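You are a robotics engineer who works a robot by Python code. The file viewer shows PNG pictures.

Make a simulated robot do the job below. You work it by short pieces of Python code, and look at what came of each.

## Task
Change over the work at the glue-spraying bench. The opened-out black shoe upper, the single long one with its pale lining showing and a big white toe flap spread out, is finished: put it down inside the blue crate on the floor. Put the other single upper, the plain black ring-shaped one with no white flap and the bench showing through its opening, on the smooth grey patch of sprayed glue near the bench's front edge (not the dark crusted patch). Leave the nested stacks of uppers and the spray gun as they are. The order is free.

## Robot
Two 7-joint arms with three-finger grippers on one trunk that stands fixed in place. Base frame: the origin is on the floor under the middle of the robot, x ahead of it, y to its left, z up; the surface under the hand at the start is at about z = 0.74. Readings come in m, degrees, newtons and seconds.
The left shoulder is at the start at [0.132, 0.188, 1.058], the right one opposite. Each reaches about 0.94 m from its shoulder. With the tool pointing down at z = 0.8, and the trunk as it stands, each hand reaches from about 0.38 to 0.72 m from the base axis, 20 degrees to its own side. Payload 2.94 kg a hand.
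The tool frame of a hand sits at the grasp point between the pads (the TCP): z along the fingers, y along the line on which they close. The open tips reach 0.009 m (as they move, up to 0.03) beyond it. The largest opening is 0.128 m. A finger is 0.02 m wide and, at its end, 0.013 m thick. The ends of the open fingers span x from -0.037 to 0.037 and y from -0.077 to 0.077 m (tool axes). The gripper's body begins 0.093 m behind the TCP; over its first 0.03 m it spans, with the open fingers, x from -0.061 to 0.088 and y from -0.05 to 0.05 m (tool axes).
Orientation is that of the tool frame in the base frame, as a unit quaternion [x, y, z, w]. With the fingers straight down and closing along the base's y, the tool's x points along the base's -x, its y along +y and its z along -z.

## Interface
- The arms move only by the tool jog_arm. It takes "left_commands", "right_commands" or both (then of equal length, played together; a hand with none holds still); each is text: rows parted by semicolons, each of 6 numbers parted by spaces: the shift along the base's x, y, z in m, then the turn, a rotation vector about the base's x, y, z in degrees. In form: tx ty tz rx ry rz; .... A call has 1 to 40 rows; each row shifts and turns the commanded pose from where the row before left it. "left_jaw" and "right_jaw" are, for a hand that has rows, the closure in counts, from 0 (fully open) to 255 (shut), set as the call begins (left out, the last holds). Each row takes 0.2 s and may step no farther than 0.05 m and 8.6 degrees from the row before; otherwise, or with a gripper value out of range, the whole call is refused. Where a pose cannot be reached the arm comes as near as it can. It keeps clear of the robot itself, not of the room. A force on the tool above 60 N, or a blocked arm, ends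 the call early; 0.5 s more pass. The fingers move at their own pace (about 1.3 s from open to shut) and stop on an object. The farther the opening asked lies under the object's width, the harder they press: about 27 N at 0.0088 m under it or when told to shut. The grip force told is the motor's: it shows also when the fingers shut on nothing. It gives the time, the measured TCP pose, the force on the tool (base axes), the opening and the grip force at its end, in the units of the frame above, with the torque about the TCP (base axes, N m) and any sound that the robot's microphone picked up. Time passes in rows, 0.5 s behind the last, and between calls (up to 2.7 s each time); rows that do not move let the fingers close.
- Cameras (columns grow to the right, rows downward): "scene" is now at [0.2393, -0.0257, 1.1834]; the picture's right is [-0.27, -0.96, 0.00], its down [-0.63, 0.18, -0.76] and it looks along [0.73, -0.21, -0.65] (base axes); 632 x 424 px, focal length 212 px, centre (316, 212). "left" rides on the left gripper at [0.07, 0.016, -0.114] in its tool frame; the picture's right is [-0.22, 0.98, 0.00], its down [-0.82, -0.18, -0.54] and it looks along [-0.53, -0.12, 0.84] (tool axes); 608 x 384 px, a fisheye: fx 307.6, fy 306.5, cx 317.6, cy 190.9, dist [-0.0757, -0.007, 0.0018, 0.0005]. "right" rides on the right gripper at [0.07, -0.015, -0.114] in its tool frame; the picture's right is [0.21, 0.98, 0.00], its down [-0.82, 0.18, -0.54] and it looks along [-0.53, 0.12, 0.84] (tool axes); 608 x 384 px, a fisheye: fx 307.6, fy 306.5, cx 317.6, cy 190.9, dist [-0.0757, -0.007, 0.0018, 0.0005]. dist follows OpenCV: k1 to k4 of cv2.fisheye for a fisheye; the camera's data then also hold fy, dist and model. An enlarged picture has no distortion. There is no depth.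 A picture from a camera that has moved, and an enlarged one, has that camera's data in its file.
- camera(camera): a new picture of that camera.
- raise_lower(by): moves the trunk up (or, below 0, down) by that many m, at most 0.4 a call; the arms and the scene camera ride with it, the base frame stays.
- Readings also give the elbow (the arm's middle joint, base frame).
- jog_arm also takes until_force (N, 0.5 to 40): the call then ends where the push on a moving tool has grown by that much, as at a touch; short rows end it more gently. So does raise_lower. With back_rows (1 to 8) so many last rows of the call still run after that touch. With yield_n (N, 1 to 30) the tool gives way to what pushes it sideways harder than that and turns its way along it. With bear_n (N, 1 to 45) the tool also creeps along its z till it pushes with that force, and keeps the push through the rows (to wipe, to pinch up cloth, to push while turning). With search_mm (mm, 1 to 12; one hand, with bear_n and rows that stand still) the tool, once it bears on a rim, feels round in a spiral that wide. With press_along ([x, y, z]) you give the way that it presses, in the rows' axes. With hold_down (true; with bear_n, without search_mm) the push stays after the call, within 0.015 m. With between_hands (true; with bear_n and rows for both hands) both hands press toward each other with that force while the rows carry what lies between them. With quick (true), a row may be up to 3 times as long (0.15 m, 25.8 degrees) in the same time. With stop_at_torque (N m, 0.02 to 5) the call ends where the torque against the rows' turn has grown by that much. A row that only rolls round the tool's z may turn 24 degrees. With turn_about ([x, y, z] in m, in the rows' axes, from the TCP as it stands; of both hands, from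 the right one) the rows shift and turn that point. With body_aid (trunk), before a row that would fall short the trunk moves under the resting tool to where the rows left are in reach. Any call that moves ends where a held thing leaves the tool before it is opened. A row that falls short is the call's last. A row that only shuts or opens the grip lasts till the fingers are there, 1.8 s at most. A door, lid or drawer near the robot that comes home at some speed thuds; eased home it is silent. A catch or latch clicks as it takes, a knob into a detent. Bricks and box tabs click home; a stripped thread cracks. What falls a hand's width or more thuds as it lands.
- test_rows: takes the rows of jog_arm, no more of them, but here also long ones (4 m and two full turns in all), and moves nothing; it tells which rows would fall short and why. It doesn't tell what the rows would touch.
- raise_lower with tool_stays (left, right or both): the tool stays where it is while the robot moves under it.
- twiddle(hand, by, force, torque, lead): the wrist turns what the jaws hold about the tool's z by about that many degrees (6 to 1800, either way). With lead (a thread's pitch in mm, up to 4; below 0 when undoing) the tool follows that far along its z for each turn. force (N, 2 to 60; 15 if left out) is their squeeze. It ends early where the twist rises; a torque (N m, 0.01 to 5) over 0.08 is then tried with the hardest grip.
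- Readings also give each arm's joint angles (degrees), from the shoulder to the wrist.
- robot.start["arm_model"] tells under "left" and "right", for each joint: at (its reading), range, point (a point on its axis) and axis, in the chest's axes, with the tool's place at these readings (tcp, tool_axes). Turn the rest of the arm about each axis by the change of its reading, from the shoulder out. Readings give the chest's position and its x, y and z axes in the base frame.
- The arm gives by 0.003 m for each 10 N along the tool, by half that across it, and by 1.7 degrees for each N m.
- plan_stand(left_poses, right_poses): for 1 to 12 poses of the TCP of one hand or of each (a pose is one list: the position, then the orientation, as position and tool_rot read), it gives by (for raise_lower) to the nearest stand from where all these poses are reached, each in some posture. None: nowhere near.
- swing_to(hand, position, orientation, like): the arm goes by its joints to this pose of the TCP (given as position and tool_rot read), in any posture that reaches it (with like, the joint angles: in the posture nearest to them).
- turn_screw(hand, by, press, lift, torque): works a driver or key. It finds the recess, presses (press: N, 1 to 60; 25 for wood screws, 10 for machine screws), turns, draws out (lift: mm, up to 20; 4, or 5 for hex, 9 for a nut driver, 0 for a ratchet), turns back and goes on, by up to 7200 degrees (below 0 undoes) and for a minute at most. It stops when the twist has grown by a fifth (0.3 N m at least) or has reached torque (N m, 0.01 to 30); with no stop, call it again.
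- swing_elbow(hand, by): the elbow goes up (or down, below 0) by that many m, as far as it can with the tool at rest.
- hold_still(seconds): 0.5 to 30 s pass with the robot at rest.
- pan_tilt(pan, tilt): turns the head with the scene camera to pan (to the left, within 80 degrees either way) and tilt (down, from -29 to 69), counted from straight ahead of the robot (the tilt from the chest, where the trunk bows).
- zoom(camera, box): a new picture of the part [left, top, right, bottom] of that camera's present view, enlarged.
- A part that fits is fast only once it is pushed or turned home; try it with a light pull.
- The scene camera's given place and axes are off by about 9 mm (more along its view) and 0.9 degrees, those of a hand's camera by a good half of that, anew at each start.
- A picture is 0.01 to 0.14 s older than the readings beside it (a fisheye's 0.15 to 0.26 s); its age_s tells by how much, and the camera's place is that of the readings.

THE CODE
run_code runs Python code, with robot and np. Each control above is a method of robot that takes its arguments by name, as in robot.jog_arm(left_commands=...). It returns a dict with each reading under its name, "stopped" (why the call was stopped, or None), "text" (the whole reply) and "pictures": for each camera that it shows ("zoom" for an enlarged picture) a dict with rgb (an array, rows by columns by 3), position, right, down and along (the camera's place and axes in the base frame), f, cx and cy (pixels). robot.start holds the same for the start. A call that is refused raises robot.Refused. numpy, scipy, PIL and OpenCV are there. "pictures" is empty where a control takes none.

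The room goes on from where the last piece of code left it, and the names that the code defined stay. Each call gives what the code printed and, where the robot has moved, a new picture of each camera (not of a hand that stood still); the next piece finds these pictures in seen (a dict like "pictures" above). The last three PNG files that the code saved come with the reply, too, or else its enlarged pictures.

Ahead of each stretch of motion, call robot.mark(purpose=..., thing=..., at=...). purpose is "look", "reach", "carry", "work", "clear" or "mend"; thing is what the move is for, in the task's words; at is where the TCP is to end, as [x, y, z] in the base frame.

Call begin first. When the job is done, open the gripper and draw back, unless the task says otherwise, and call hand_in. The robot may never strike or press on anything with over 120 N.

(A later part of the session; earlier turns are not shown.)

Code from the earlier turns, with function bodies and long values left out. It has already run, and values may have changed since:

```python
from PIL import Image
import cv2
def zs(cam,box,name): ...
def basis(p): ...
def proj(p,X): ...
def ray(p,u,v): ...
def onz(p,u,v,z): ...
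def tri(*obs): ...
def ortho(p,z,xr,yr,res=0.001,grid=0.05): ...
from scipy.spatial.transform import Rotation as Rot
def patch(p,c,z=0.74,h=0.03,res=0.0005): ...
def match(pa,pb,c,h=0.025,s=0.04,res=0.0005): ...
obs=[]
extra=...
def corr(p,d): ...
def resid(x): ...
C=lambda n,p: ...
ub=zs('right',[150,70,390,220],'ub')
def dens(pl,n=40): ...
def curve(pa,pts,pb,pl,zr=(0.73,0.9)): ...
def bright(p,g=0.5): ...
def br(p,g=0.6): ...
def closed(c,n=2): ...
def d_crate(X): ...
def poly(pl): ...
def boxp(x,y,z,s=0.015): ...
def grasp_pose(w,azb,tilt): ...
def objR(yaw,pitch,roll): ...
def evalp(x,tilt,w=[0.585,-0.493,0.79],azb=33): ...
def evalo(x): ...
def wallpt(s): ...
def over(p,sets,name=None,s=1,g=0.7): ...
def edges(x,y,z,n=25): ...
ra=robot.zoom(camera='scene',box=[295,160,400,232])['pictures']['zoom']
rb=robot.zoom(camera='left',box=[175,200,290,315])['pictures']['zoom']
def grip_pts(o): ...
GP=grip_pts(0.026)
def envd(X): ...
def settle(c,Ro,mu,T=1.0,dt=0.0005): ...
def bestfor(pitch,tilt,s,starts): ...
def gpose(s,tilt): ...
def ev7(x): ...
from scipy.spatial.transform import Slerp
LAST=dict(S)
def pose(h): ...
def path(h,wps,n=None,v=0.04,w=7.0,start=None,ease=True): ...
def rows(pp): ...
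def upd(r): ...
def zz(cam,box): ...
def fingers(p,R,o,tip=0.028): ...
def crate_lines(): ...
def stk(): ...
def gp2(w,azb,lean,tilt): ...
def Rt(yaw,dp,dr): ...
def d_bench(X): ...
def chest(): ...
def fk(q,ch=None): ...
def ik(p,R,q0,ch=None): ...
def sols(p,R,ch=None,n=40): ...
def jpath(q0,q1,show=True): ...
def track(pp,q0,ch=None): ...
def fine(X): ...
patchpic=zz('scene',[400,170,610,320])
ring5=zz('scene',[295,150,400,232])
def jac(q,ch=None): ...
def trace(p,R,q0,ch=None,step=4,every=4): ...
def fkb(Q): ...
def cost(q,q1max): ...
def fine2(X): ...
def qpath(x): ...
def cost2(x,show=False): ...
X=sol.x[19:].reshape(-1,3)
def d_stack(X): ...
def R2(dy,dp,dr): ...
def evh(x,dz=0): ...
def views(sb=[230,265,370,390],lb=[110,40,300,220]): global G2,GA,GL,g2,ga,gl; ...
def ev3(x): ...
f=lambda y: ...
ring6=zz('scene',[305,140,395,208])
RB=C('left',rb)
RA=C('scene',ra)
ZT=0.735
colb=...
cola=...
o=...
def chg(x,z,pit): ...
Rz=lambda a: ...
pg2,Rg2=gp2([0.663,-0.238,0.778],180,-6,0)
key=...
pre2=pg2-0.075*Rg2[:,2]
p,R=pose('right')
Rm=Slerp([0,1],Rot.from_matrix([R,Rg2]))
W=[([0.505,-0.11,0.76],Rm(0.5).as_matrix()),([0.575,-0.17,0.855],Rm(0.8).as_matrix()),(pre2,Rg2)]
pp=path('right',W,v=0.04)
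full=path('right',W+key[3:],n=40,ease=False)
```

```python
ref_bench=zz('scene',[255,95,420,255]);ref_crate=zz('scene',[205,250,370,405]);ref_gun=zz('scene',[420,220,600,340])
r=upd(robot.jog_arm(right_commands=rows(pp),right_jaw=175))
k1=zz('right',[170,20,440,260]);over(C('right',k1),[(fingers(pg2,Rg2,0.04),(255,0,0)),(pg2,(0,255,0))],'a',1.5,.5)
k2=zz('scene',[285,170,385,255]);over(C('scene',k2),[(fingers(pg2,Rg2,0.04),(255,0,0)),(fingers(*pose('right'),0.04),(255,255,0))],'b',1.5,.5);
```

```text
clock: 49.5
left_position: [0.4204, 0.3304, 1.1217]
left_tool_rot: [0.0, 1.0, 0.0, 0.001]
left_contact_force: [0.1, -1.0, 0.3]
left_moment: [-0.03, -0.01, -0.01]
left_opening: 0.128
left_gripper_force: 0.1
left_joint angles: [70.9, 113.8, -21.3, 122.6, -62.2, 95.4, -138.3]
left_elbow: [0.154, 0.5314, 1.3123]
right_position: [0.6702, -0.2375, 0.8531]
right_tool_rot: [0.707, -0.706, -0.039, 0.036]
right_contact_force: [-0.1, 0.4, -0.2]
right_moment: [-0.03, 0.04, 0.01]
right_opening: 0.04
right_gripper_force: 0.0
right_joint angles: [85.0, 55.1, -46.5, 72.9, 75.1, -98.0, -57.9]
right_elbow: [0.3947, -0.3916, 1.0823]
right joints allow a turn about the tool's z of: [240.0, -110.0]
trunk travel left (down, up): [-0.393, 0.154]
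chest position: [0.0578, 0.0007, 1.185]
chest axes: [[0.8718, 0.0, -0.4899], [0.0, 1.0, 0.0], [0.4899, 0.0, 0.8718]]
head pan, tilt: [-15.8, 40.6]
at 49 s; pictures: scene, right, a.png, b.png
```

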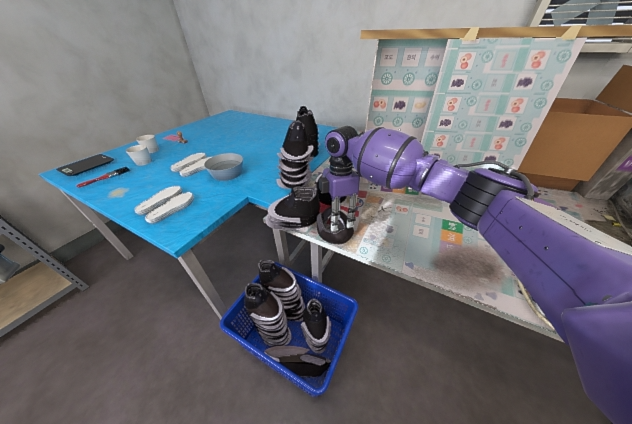

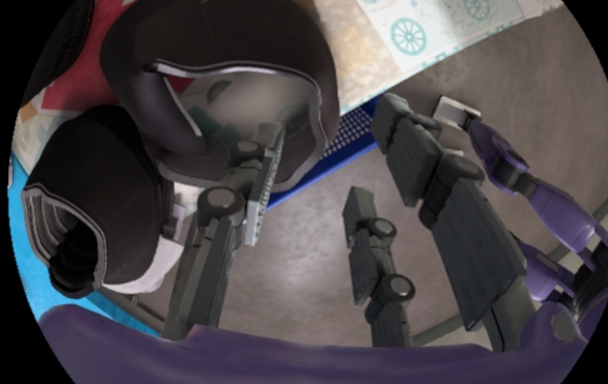

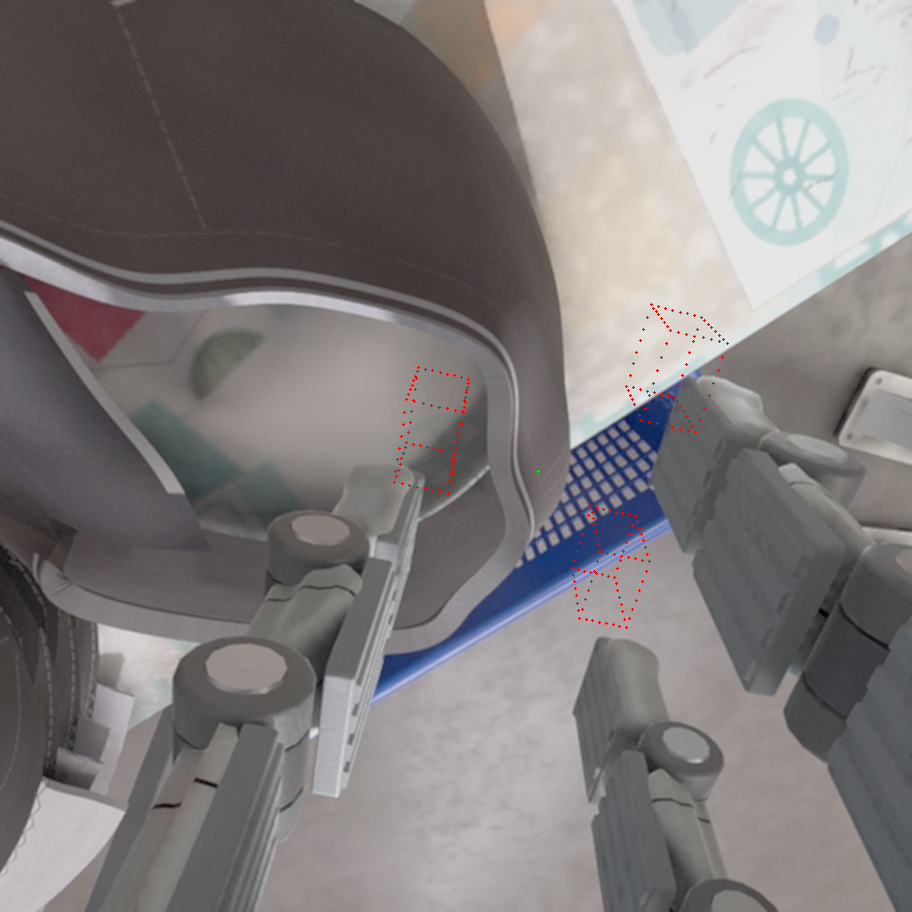

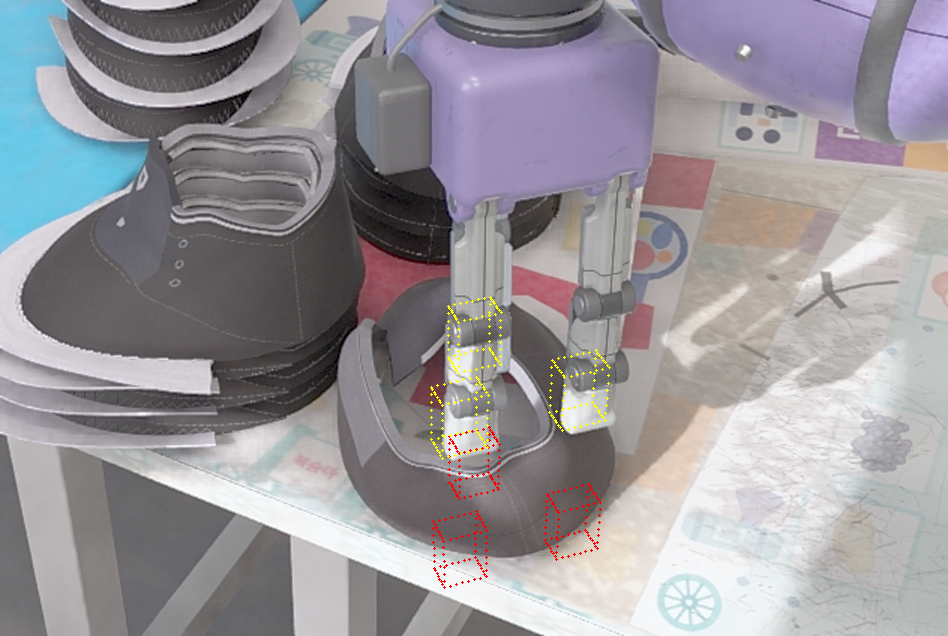

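```python
pg2=np.array([0.6635,-0.238,0.776])
robot.mark(purpose='reach',thing='plain black ring-shaped upper',at=pg2.tolist())
r=robot.jog_arm(right_commands=rows(path('right',[(pg2,Rg2)],n=6)));print(r['stopped'],r['right_position'],r['right_contact_force'])
LAST.update({k:v for k,v in r.items() if k!='pictures'})
kb=zz('right',[100,0,440,280])
if r['stopped'] is None and np.linalg.norm(r['right_contact_force'])<4:
    r=upd(robot.jog_arm(right_commands='0 0 0 0 0 0',right_jaw=255))
k1=zz('right',[100,0,440,280]);Image.fromarray(np.hstack([bright(kb),bright(k1)])).save('a.png')
k2=zz('scene',[285,170,385,255]);over(k2,[],'b',1.5,.5);
```

```text
None [0.6649, -0.2392, 0.7757] [0.3, 0.3, 0.3]
clock: 56.2
left_position: [0.4205, 0.3303, 1.1217]
left_tool_rot: [0.0, 1.0, -0.001, 0.001]
left_contact_force: [-0.4, 0.8, 0.3]
left_mean force: [0.0, 0.03, 0.15]
left_moment: [-0.04, 0.04, 0.03]
left_opening: 0.128
left_gripper_force: 0.0
left_joint angles: [70.9, 113.8, -21.2, 122.6, -62.2, 95.4, -138.3]
left_elbow: [0.154, 0.5314, 1.3123]
right_position: [0.665, -0.2391, 0.7761]
right_tool_rot: [-0.706, 0.707, 0.037, -0.039]
right_contact_force: [0.2, -0.2, 0.4]
right_mean force: [-0.08, -0.03, -0.1]
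right_moment: [0.04, 0.07, -0.06]
right_opening: 0.0005
right_gripper_force: 11.8
right_joint angles: [80.3, 51.4, -48.3, 68.7, 71.1, -91.6, -59.9]
right_elbow: [0.3877, -0.381, 1.0476]
right joints allow a turn about the tool's z of: [240.0, -110.0]
trunk travel left (down, up): [-0.393, 0.154]
chest position: [0.0579, 0.0007, 1.185]
chest axes: [[0.8717, 0.0, -0.49], [0.0, 1.0, 0.0], [0.49, 0.0, 0.8717]]
head pan, tilt: [-15.8, 40.6]
at 56 s; pictures: scene, right, a.png, b.png
```

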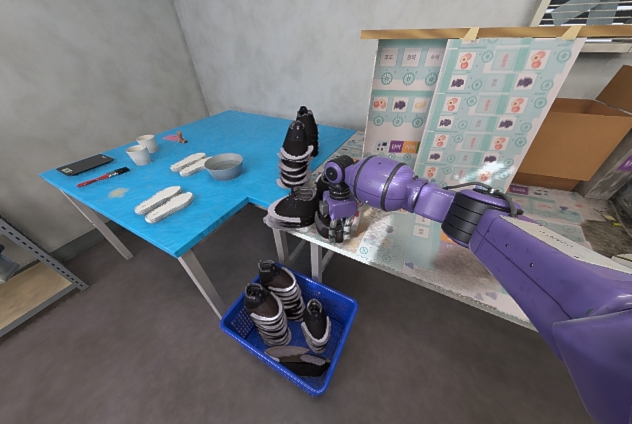

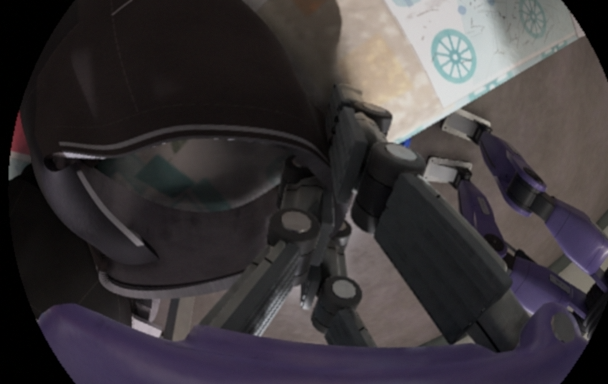

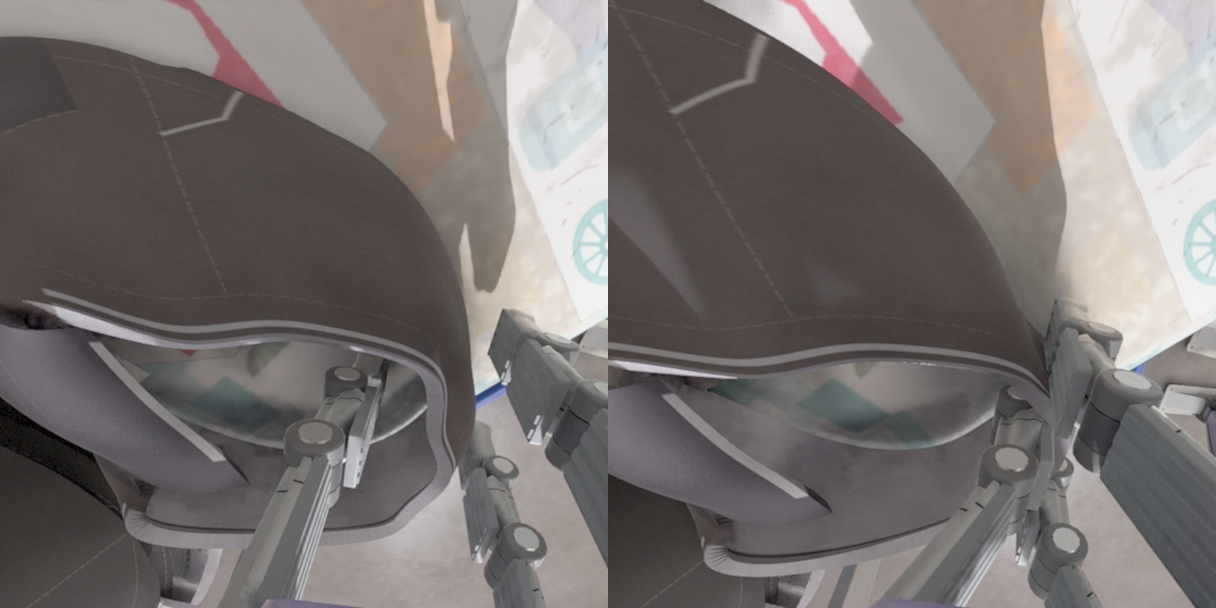

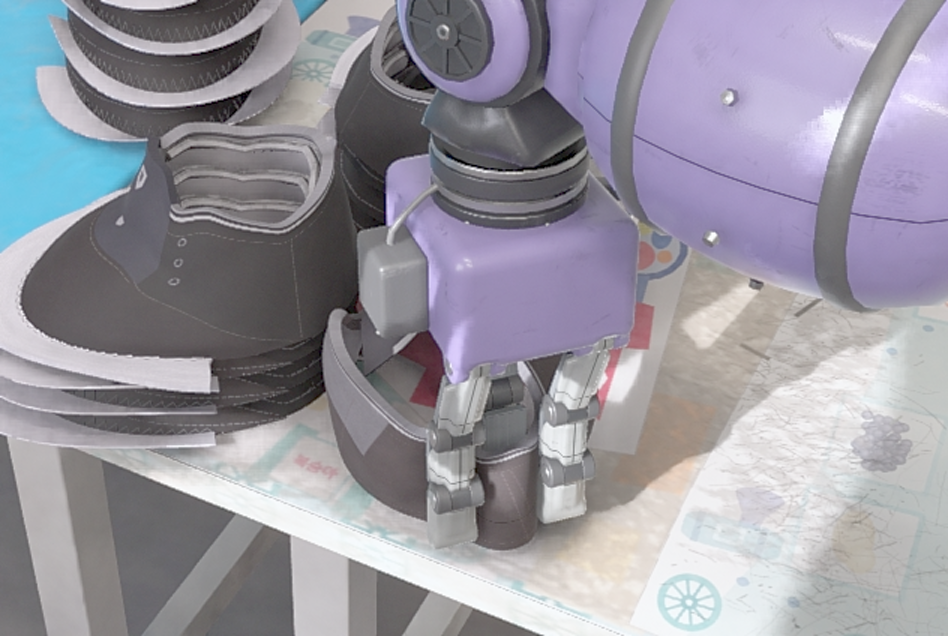

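```python
p,R=pose('right');PG2,RG2=p,R
W=[([0.64,-0.241,0.83],R),([0.545,-0.285,0.875],Rz(-10)@R),([0.46,-0.42,0.875],Rz(-35)@R),([0.42,-0.53,0.835],Rz(-55)@R)]
pp=path('right',W,v=0.028,w=5);t_=robot.test_rows(right_commands=rows(pp));print(len(pp[0]),t_['text'])
if t_['text'].startswith('every'):
    robot.mark(purpose='carry',thing='plain black ring-shaped upper',at=[0.42,-0.53,0.778])
    r=upd(robot.jog_arm(right_commands=rows(pp)))
```

```text
21 every row is in reach
clock: 60.6
left_position: [0.4205, 0.3302, 1.1218]
left_tool_rot: [-0.001, 1.0, -0.001, 0.001]
left_contact_force: [0.4, -1.2, 1.0]
left_moment: [0.0, 0.01, 0.01]
left_opening: 0.128
left_gripper_force: 0.0
left_joint angles: [70.7, 113.7, -21.5, 122.7, -62.5, 95.1, -138.3]
left_elbow: [0.1546, 0.5312, 1.3135]
right_position: [0.4184, -0.5308, 0.8334]
right_tool_rot: [-0.299, 0.953, 0.049, -0.018]
right_contact_force: [0.7, -0.1, -0.9]
right_moment: [0.05, 0.06, 0.0]
right_opening: 0.0005
right_gripper_force: 2.4
right_joint angles: [28.9, 110.4, -36.0, 98.0, 112.9, -55.5, -33.8]
right_elbow: [0.1619, -0.5403, 1.27]
right joints allow a turn about the tool's z of: [200.0, -130.0]
trunk travel left (down, up): [-0.393, 0.154]
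chest position: [0.0572, -0.0011, 1.1873]
chest axes: [[0.8732, 0.0001, -0.4874], [0.0, 1.0, 0.0001], [0.4874, -0.0001, 0.8732]]
head pan, tilt: [-15.8, 40.6]
at 61 s; pictures: scene, right
```

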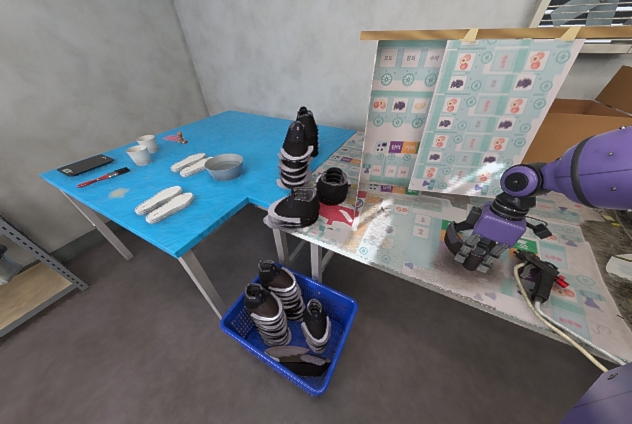

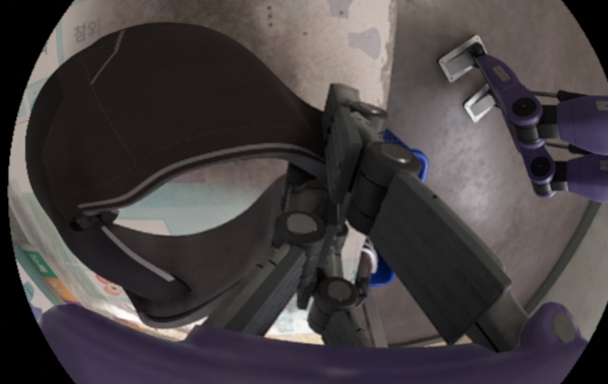

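```python
p,R=pose('right')
rbase=np.array([[0.701,-0.32],[0.673,-0.297],[0.657,-0.277],[0.649,-0.258],[0.651,-0.242],[0.662,-0.221],[0.68,-0.203],[0.702,-0.19],[0.73,-0.186],[0.759,-0.191],[0.794,-0.207],[0.812,-0.24],[0.812,-0.27],[0.79,-0.30],[0.745,-0.32]])
rcol=np.array([[0.773,-0.278,0.786],[0.749,-0.27,0.787],[0.715,-0.272,0.787],[0.684,-0.275,0.786],[0.673,-0.27,0.784],[0.668,-0.247,0.783],[0.656,-0.225,0.79],[0.67,-0.202,0.79],[0.69,-0.195,0.788],[0.731,-0.2,0.785],[0.766,-0.207,0.793]])
RT=(np.vstack([closed(np.c_[rbase,np.full(len(rbase),ZT)],4),dens(rcol,4)])-PG2)@RG2
k1=zz('right',[60,10,400,340]);K1=C('right',k1);over(K1,[(RT@R.T+p,(255,255,0))],'a',1.5,.5)
k2=zz('scene',[420,200,540,300]);K2=C('scene',k2);over(K2,[(RT@R.T+p,(255,255,0)),([0.447,-0.60,ZT],(255,0,0))],'b',1.5,.5)
k3=robot.camera(camera='right')['pictures']['right'];K3=C('right',k3);over(K3,[(RT@R.T+p,(255,255,0))],'c',1.6,.5);
```

```text
at 62 s; pictures: a.png, b.png, c.png
```

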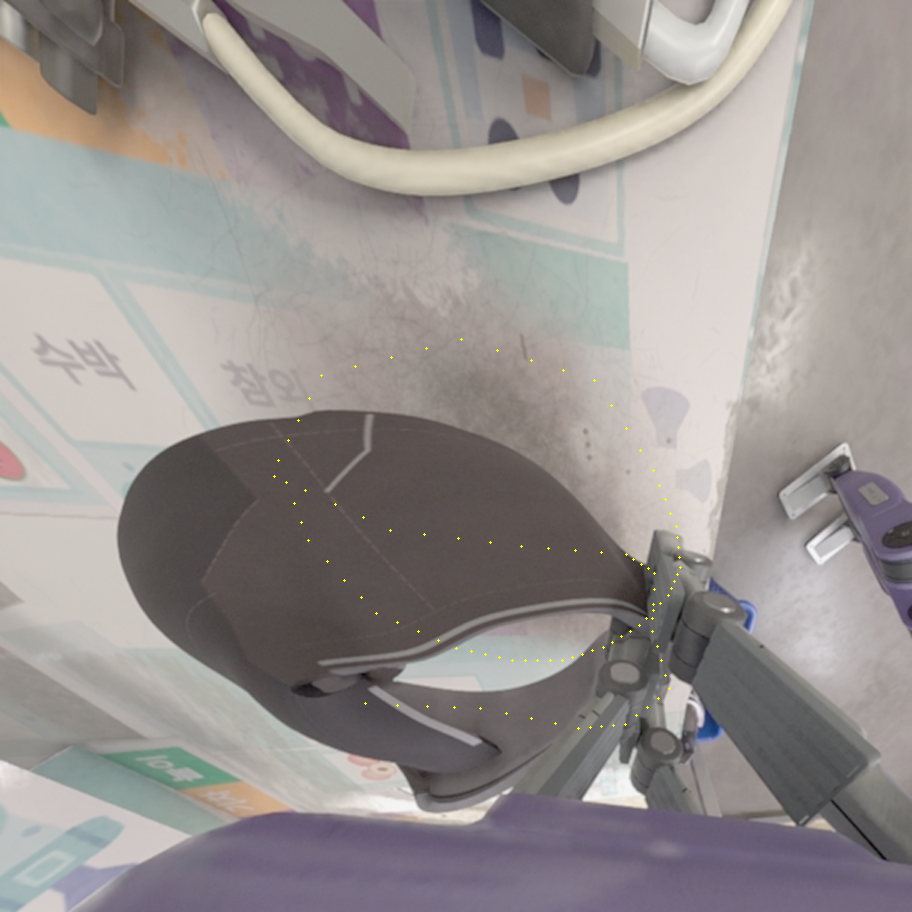

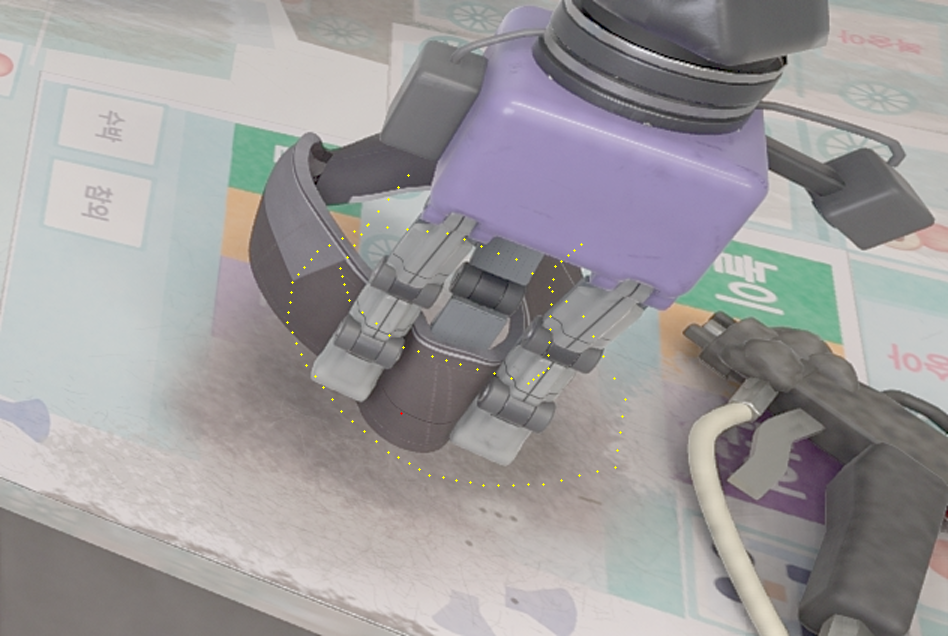

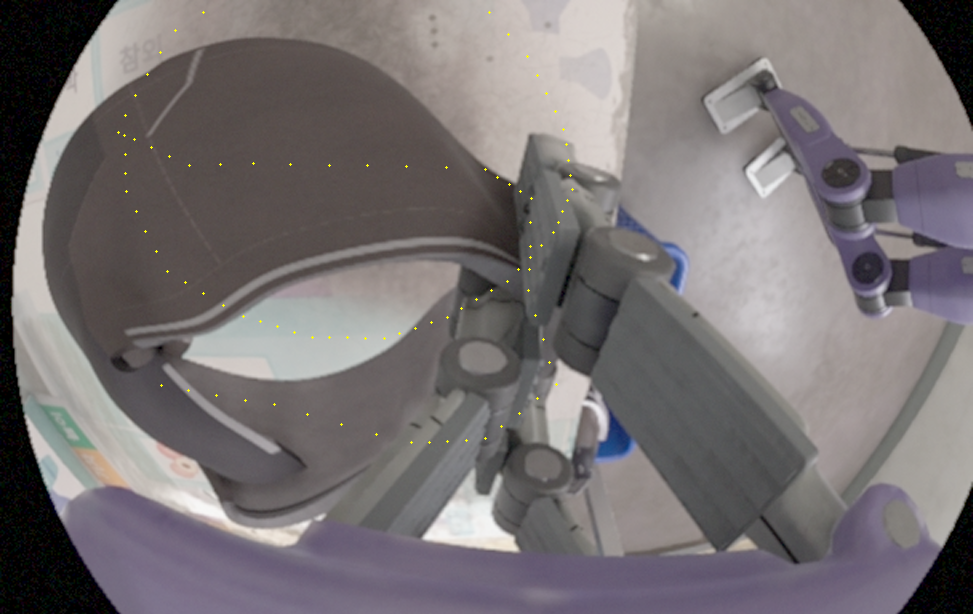

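```python
a=tri((K3,226/1.6,508/1.6),(K2,310/1.5,136/1.5));b=(np.array([0.768,-0.208,0.793])-PG2)@RG2@R.T
dy=np.degrees(np.arctan2(*(a[0]-p)[1::-1])-np.arctan2(b[1],b[0]));print(a,np.round(b+p,3),dy)
az_=np.radians(-67+20-15);tp=np.array([0.448-0.072*np.cos(az_),-0.598-0.072*np.sin(az_),0.777]);print(tp)
pp=path('right',[(tp+[0,0,0.02],Rz(-15)@R),(tp,Rz(-15)@R)],n=7)
robot.mark(purpose='carry',thing='plain black ring-shaped upper',at=tp.tolist())
r=upd(robot.jog_arm(right_commands=rows(pp)))
k2=zz('scene',[420,200,540,300]);over(C('scene',k2),[([0.447,-0.60,ZT],(255,0,0))],'b',1.5,.5);
```

```text
(array([ 0.5296, -0.5582,  0.8617]), [0.0009, 0.0009]) [ 0.503 -0.597  0.851] 24.404117775727563
[ 0.41419805 -0.53442777  0.777     ]
clock: 63.3
left_position: [0.4205, 0.3304, 1.1218]
left_tool_rot: [-0.001, 1.0, 0.0, 0.001]
left_contact_force: [0.0, 0.9, -0.6]
left_moment: [0.0, -0.05, 0.0]
left_opening: 0.128
left_gripper_force: 0.0
left_joint angles: [70.7, 113.7, -21.5, 122.7, -62.5, 95.1, -138.3]
left_elbow: [0.1546, 0.5312, 1.3135]
right_position: [0.4165, -0.5333, 0.779]
right_tool_rot: [-0.177, 0.983, 0.051, -0.01]
right_contact_force: [-0.2, 0.4, -0.5]
right_moment: [0.08, 0.01, -0.01]
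right_opening: 0.0005
right_gripper_force: 1.3
right_joint angles: [28.0, 103.5, -37.4, 95.1, 107.7, -52.0, -19.2]
right_elbow: [0.159, -0.5509, 1.228]
right joints allow a turn about the tool's z of: [190.0, -150.0]
trunk travel left (down, up): [-0.393, 0.154]
chest position: [0.0571, -0.0009, 1.1873]
chest axes: [[0.8732, 0.0, -0.4874], [0.0, 1.0, 0.0], [0.4874, 0.0, 0.8732]]
head pan, tilt: [-15.8, 40.6]
at 63 s; pictures: scene, right, b.png
```

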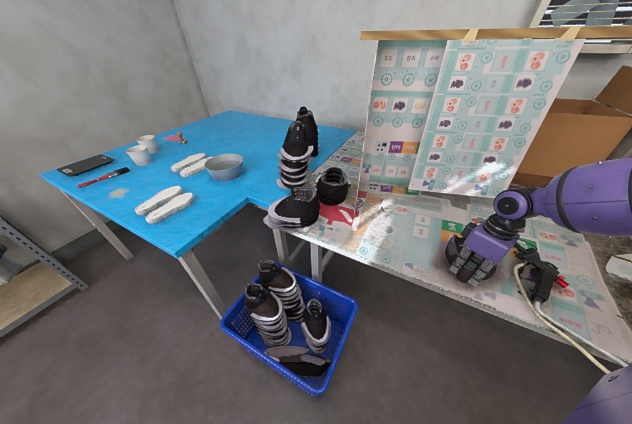

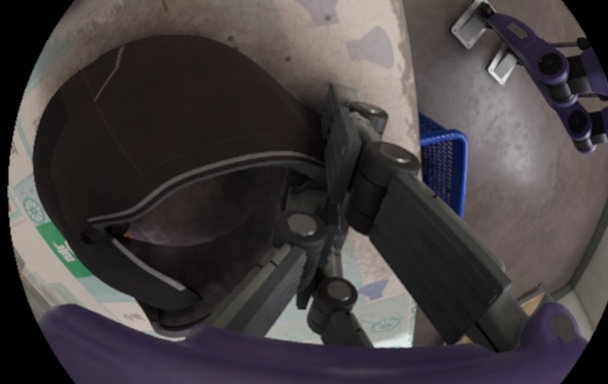

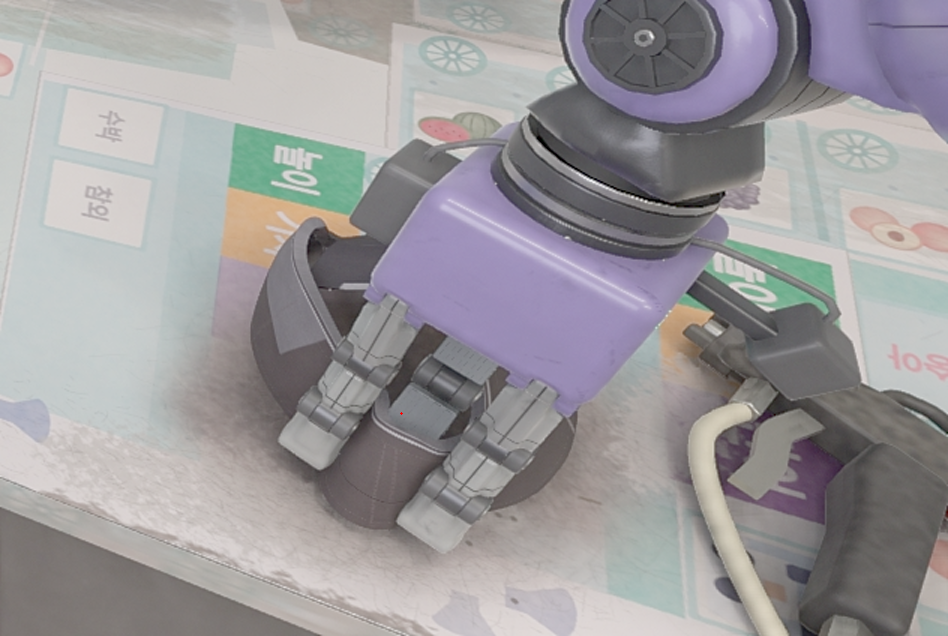

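```python
p,R=pose('right');t1=p-0.07*R[:,2];t2=np.array([0.385,-0.50,0.98])
robot.mark(purpose='clear',thing='plain black ring-shaped upper',at=t2.tolist())
r=robot.jog_arm(right_commands='0 0 0 0 0 0',right_jaw=175);print(r['stopped'],r['right_opening'])
r=upd(robot.jog_arm(right_commands=rows(path('right',[(t1,R)],n=5))))
```

```text
None 0.0401
clock: 66.0
left_position: [0.4205, 0.3303, 1.1217]
left_tool_rot: [0.0, 1.0, -0.001, 0.001]
left_contact_force: [0.6, 0.4, 0.1]
left_moment: [0.01, -0.04, 0.01]
left_opening: 0.128
left_gripper_force: 0.0
left_joint angles: [70.7, 113.7, -21.5, 122.7, -62.5, 95.1, -138.3]
left_elbow: [0.1507, 0.5262, 1.3146]
right_position: [0.4156, -0.5402, 0.8493]
right_tool_rot: [-0.177, 0.983, 0.05, -0.01]
right_contact_force: [0.3, -0.5, -0.9]
right_moment: [0.05, 0.03, 0.04]
right_opening: 0.0401
right_gripper_force: 0.1
right_joint angles: [26.8, 114.5, -37.0, 97.8, 119.7, -52.0, -24.6]
right_elbow: [0.1636, -0.5335, 1.2961]
right joints allow a turn about the tool's z of: [220.0, -140.0]
trunk travel left (down, up): [-0.393, 0.154]
chest position: [0.0572, -0.001, 1.1873]
chest axes: [[0.8732, 0.0, -0.4874], [0.0, 1.0, 0.0001], [0.4874, -0.0001, 0.8732]]
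head pan, tilt: [-15.8, 40.6]
at 66 s; pictures: scene, right
```

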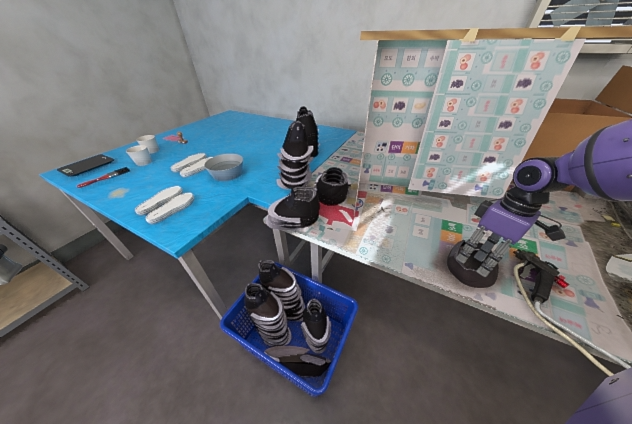

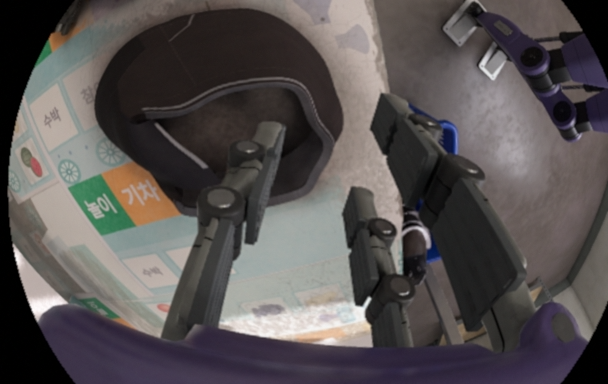

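```python
p,R=pose('right');t2=np.array([0.41,-0.535,0.99]);pp=path('right',[(t2,R)],n=7);t_=robot.test_rows(right_commands=rows(pp));print(t_['text'])
robot.mark(purpose='clear',thing='plain black ring-shaped upper',at=t2.tolist())
if t_['text'].startswith('every'): r=upd(robot.jog_arm(right_commands=rows(pp),right_jaw=0))
k1=zz('right',[130,0,400,190]);k2=zz('scene',[420,220,600,340])
Image.fromarray(np.hstack([ortho(br(C('right',k1)),ZT,(0.25,0.62),(-0.85,-0.42),0.0008),ortho(br(C('scene',k2)),ZT,(0.25,0.62),(-0.85,-0.42),0.0008),ortho(br(C('scene',patchpic)),ZT,(0.25,0.62),(-0.85,-0.42),0.0008)])).save('a.png')
Image.fromarray(np.hstack([bright(ref_bench,.7),bright(zz('scene',[255,95,420,255]),.7)])).save('b.png')
kc=zz('scene',[205,250,370,405]);Xe=dict(zip(extra,X[len(obs):]))
im=over(C('scene',kc),[],None,1.5,.6)
for n in ('logo1','logo2','logo3','rimnear'): cv2.circle(im,tuple(int(v*1.5) for v in proj(C('scene',kc),Xe[n])),6,(255,255,0),1)
Image.fromarray(im).save('c.png')
```

```text
every row is in reach
clock: 67.9
left_position: [0.4205, 0.3304, 1.1217]
left_tool_rot: [0.0, 1.0, -0.001, 0.001]
left_contact_force: [-0.4, -1.0, 0.2]
left_moment: [-0.02, 0.0, 0.0]
left_opening: 0.128
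left_gripper_force: 0.0
left_joint angles: [70.7, 113.7, -21.5, 122.7, -62.5, 95.1, -138.3]
left_elbow: [0.1509, 0.5311, 1.3114]
right_position: [0.4117, -0.5351, 0.9905]
right_tool_rot: [-0.175, 0.983, 0.049, -0.014]
right_contact_force: [0.1, -0.1, 0.7]
right_moment: [-0.01, 0.01, -0.02]
right_opening: 0.1271
right_gripper_force: 0.2
right_joint angles: [36.6, 132.3, -42.9, 101.0, 136.5, -59.7, -32.7]
right_elbow: [0.1403, -0.4855, 1.3949]
right joints allow a turn about the tool's z of: [220.0, -150.0]
trunk travel left (down, up): [-0.393, 0.154]
chest position: [0.0571, -0.0009, 1.1873]
chest axes: [[0.8732, 0.0, -0.4874], [0.0, 1.0, 0.0], [0.4874, 0.0, 0.8732]]
head pan, tilt: [-15.8, 40.6]
at 68 s; pictures: scene, right, a.png, b.png, c.png
```

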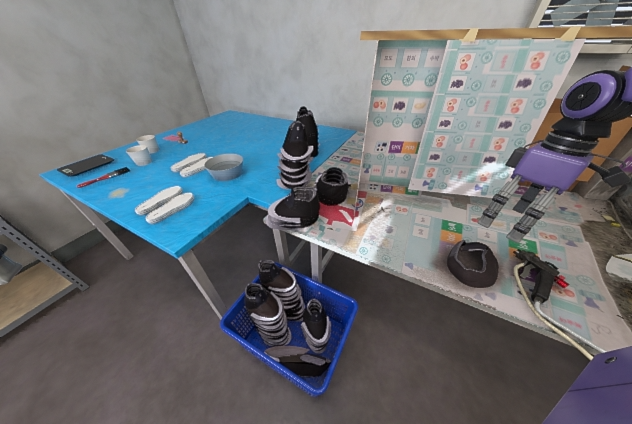

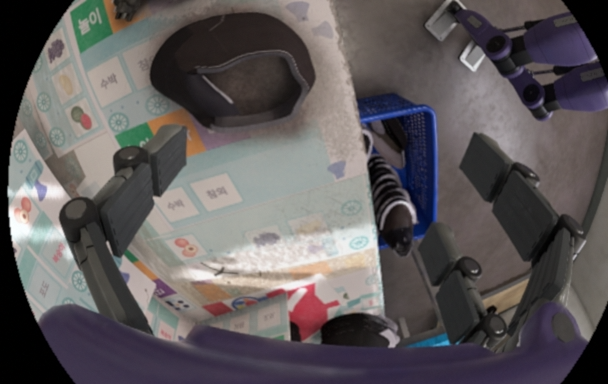

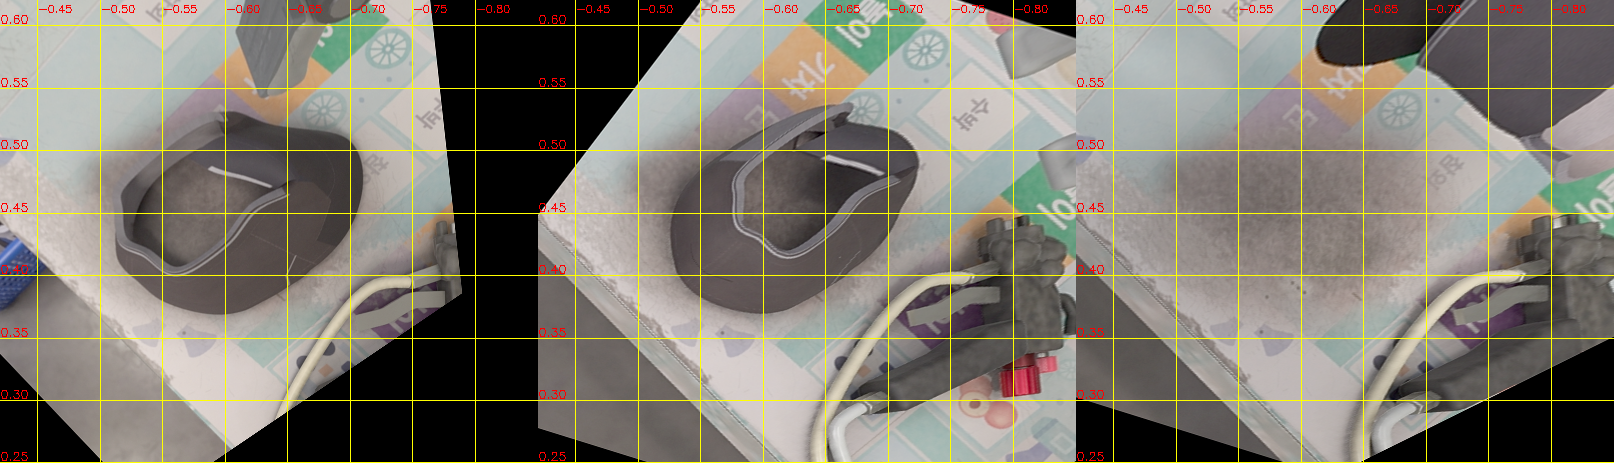

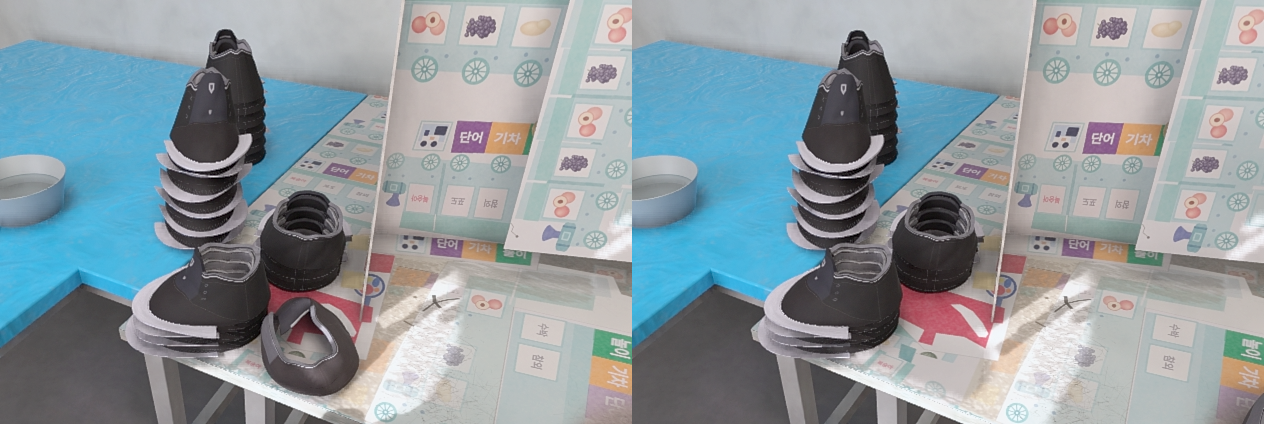

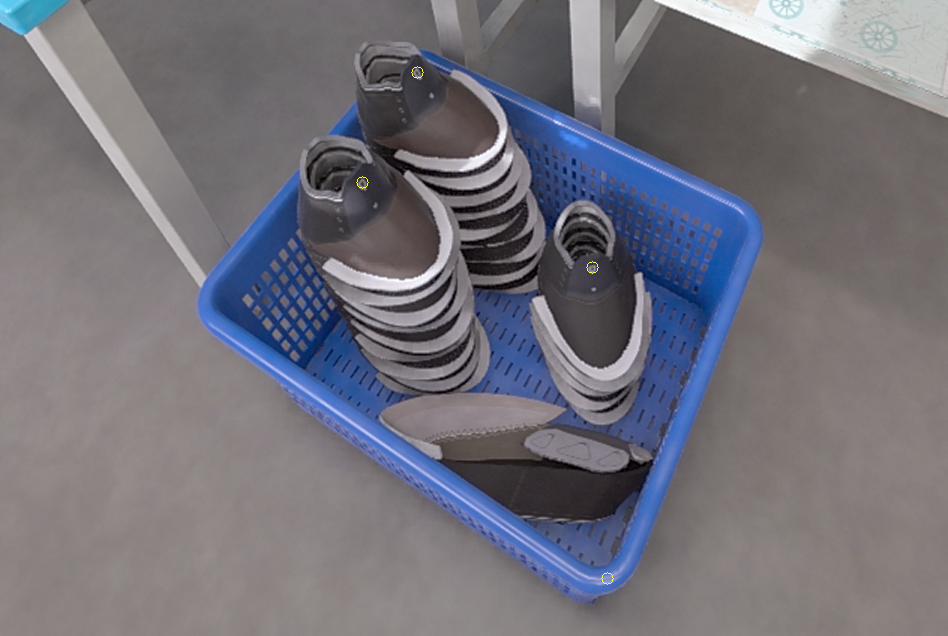

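Request:
hand_in()

```text
Handed in.
```

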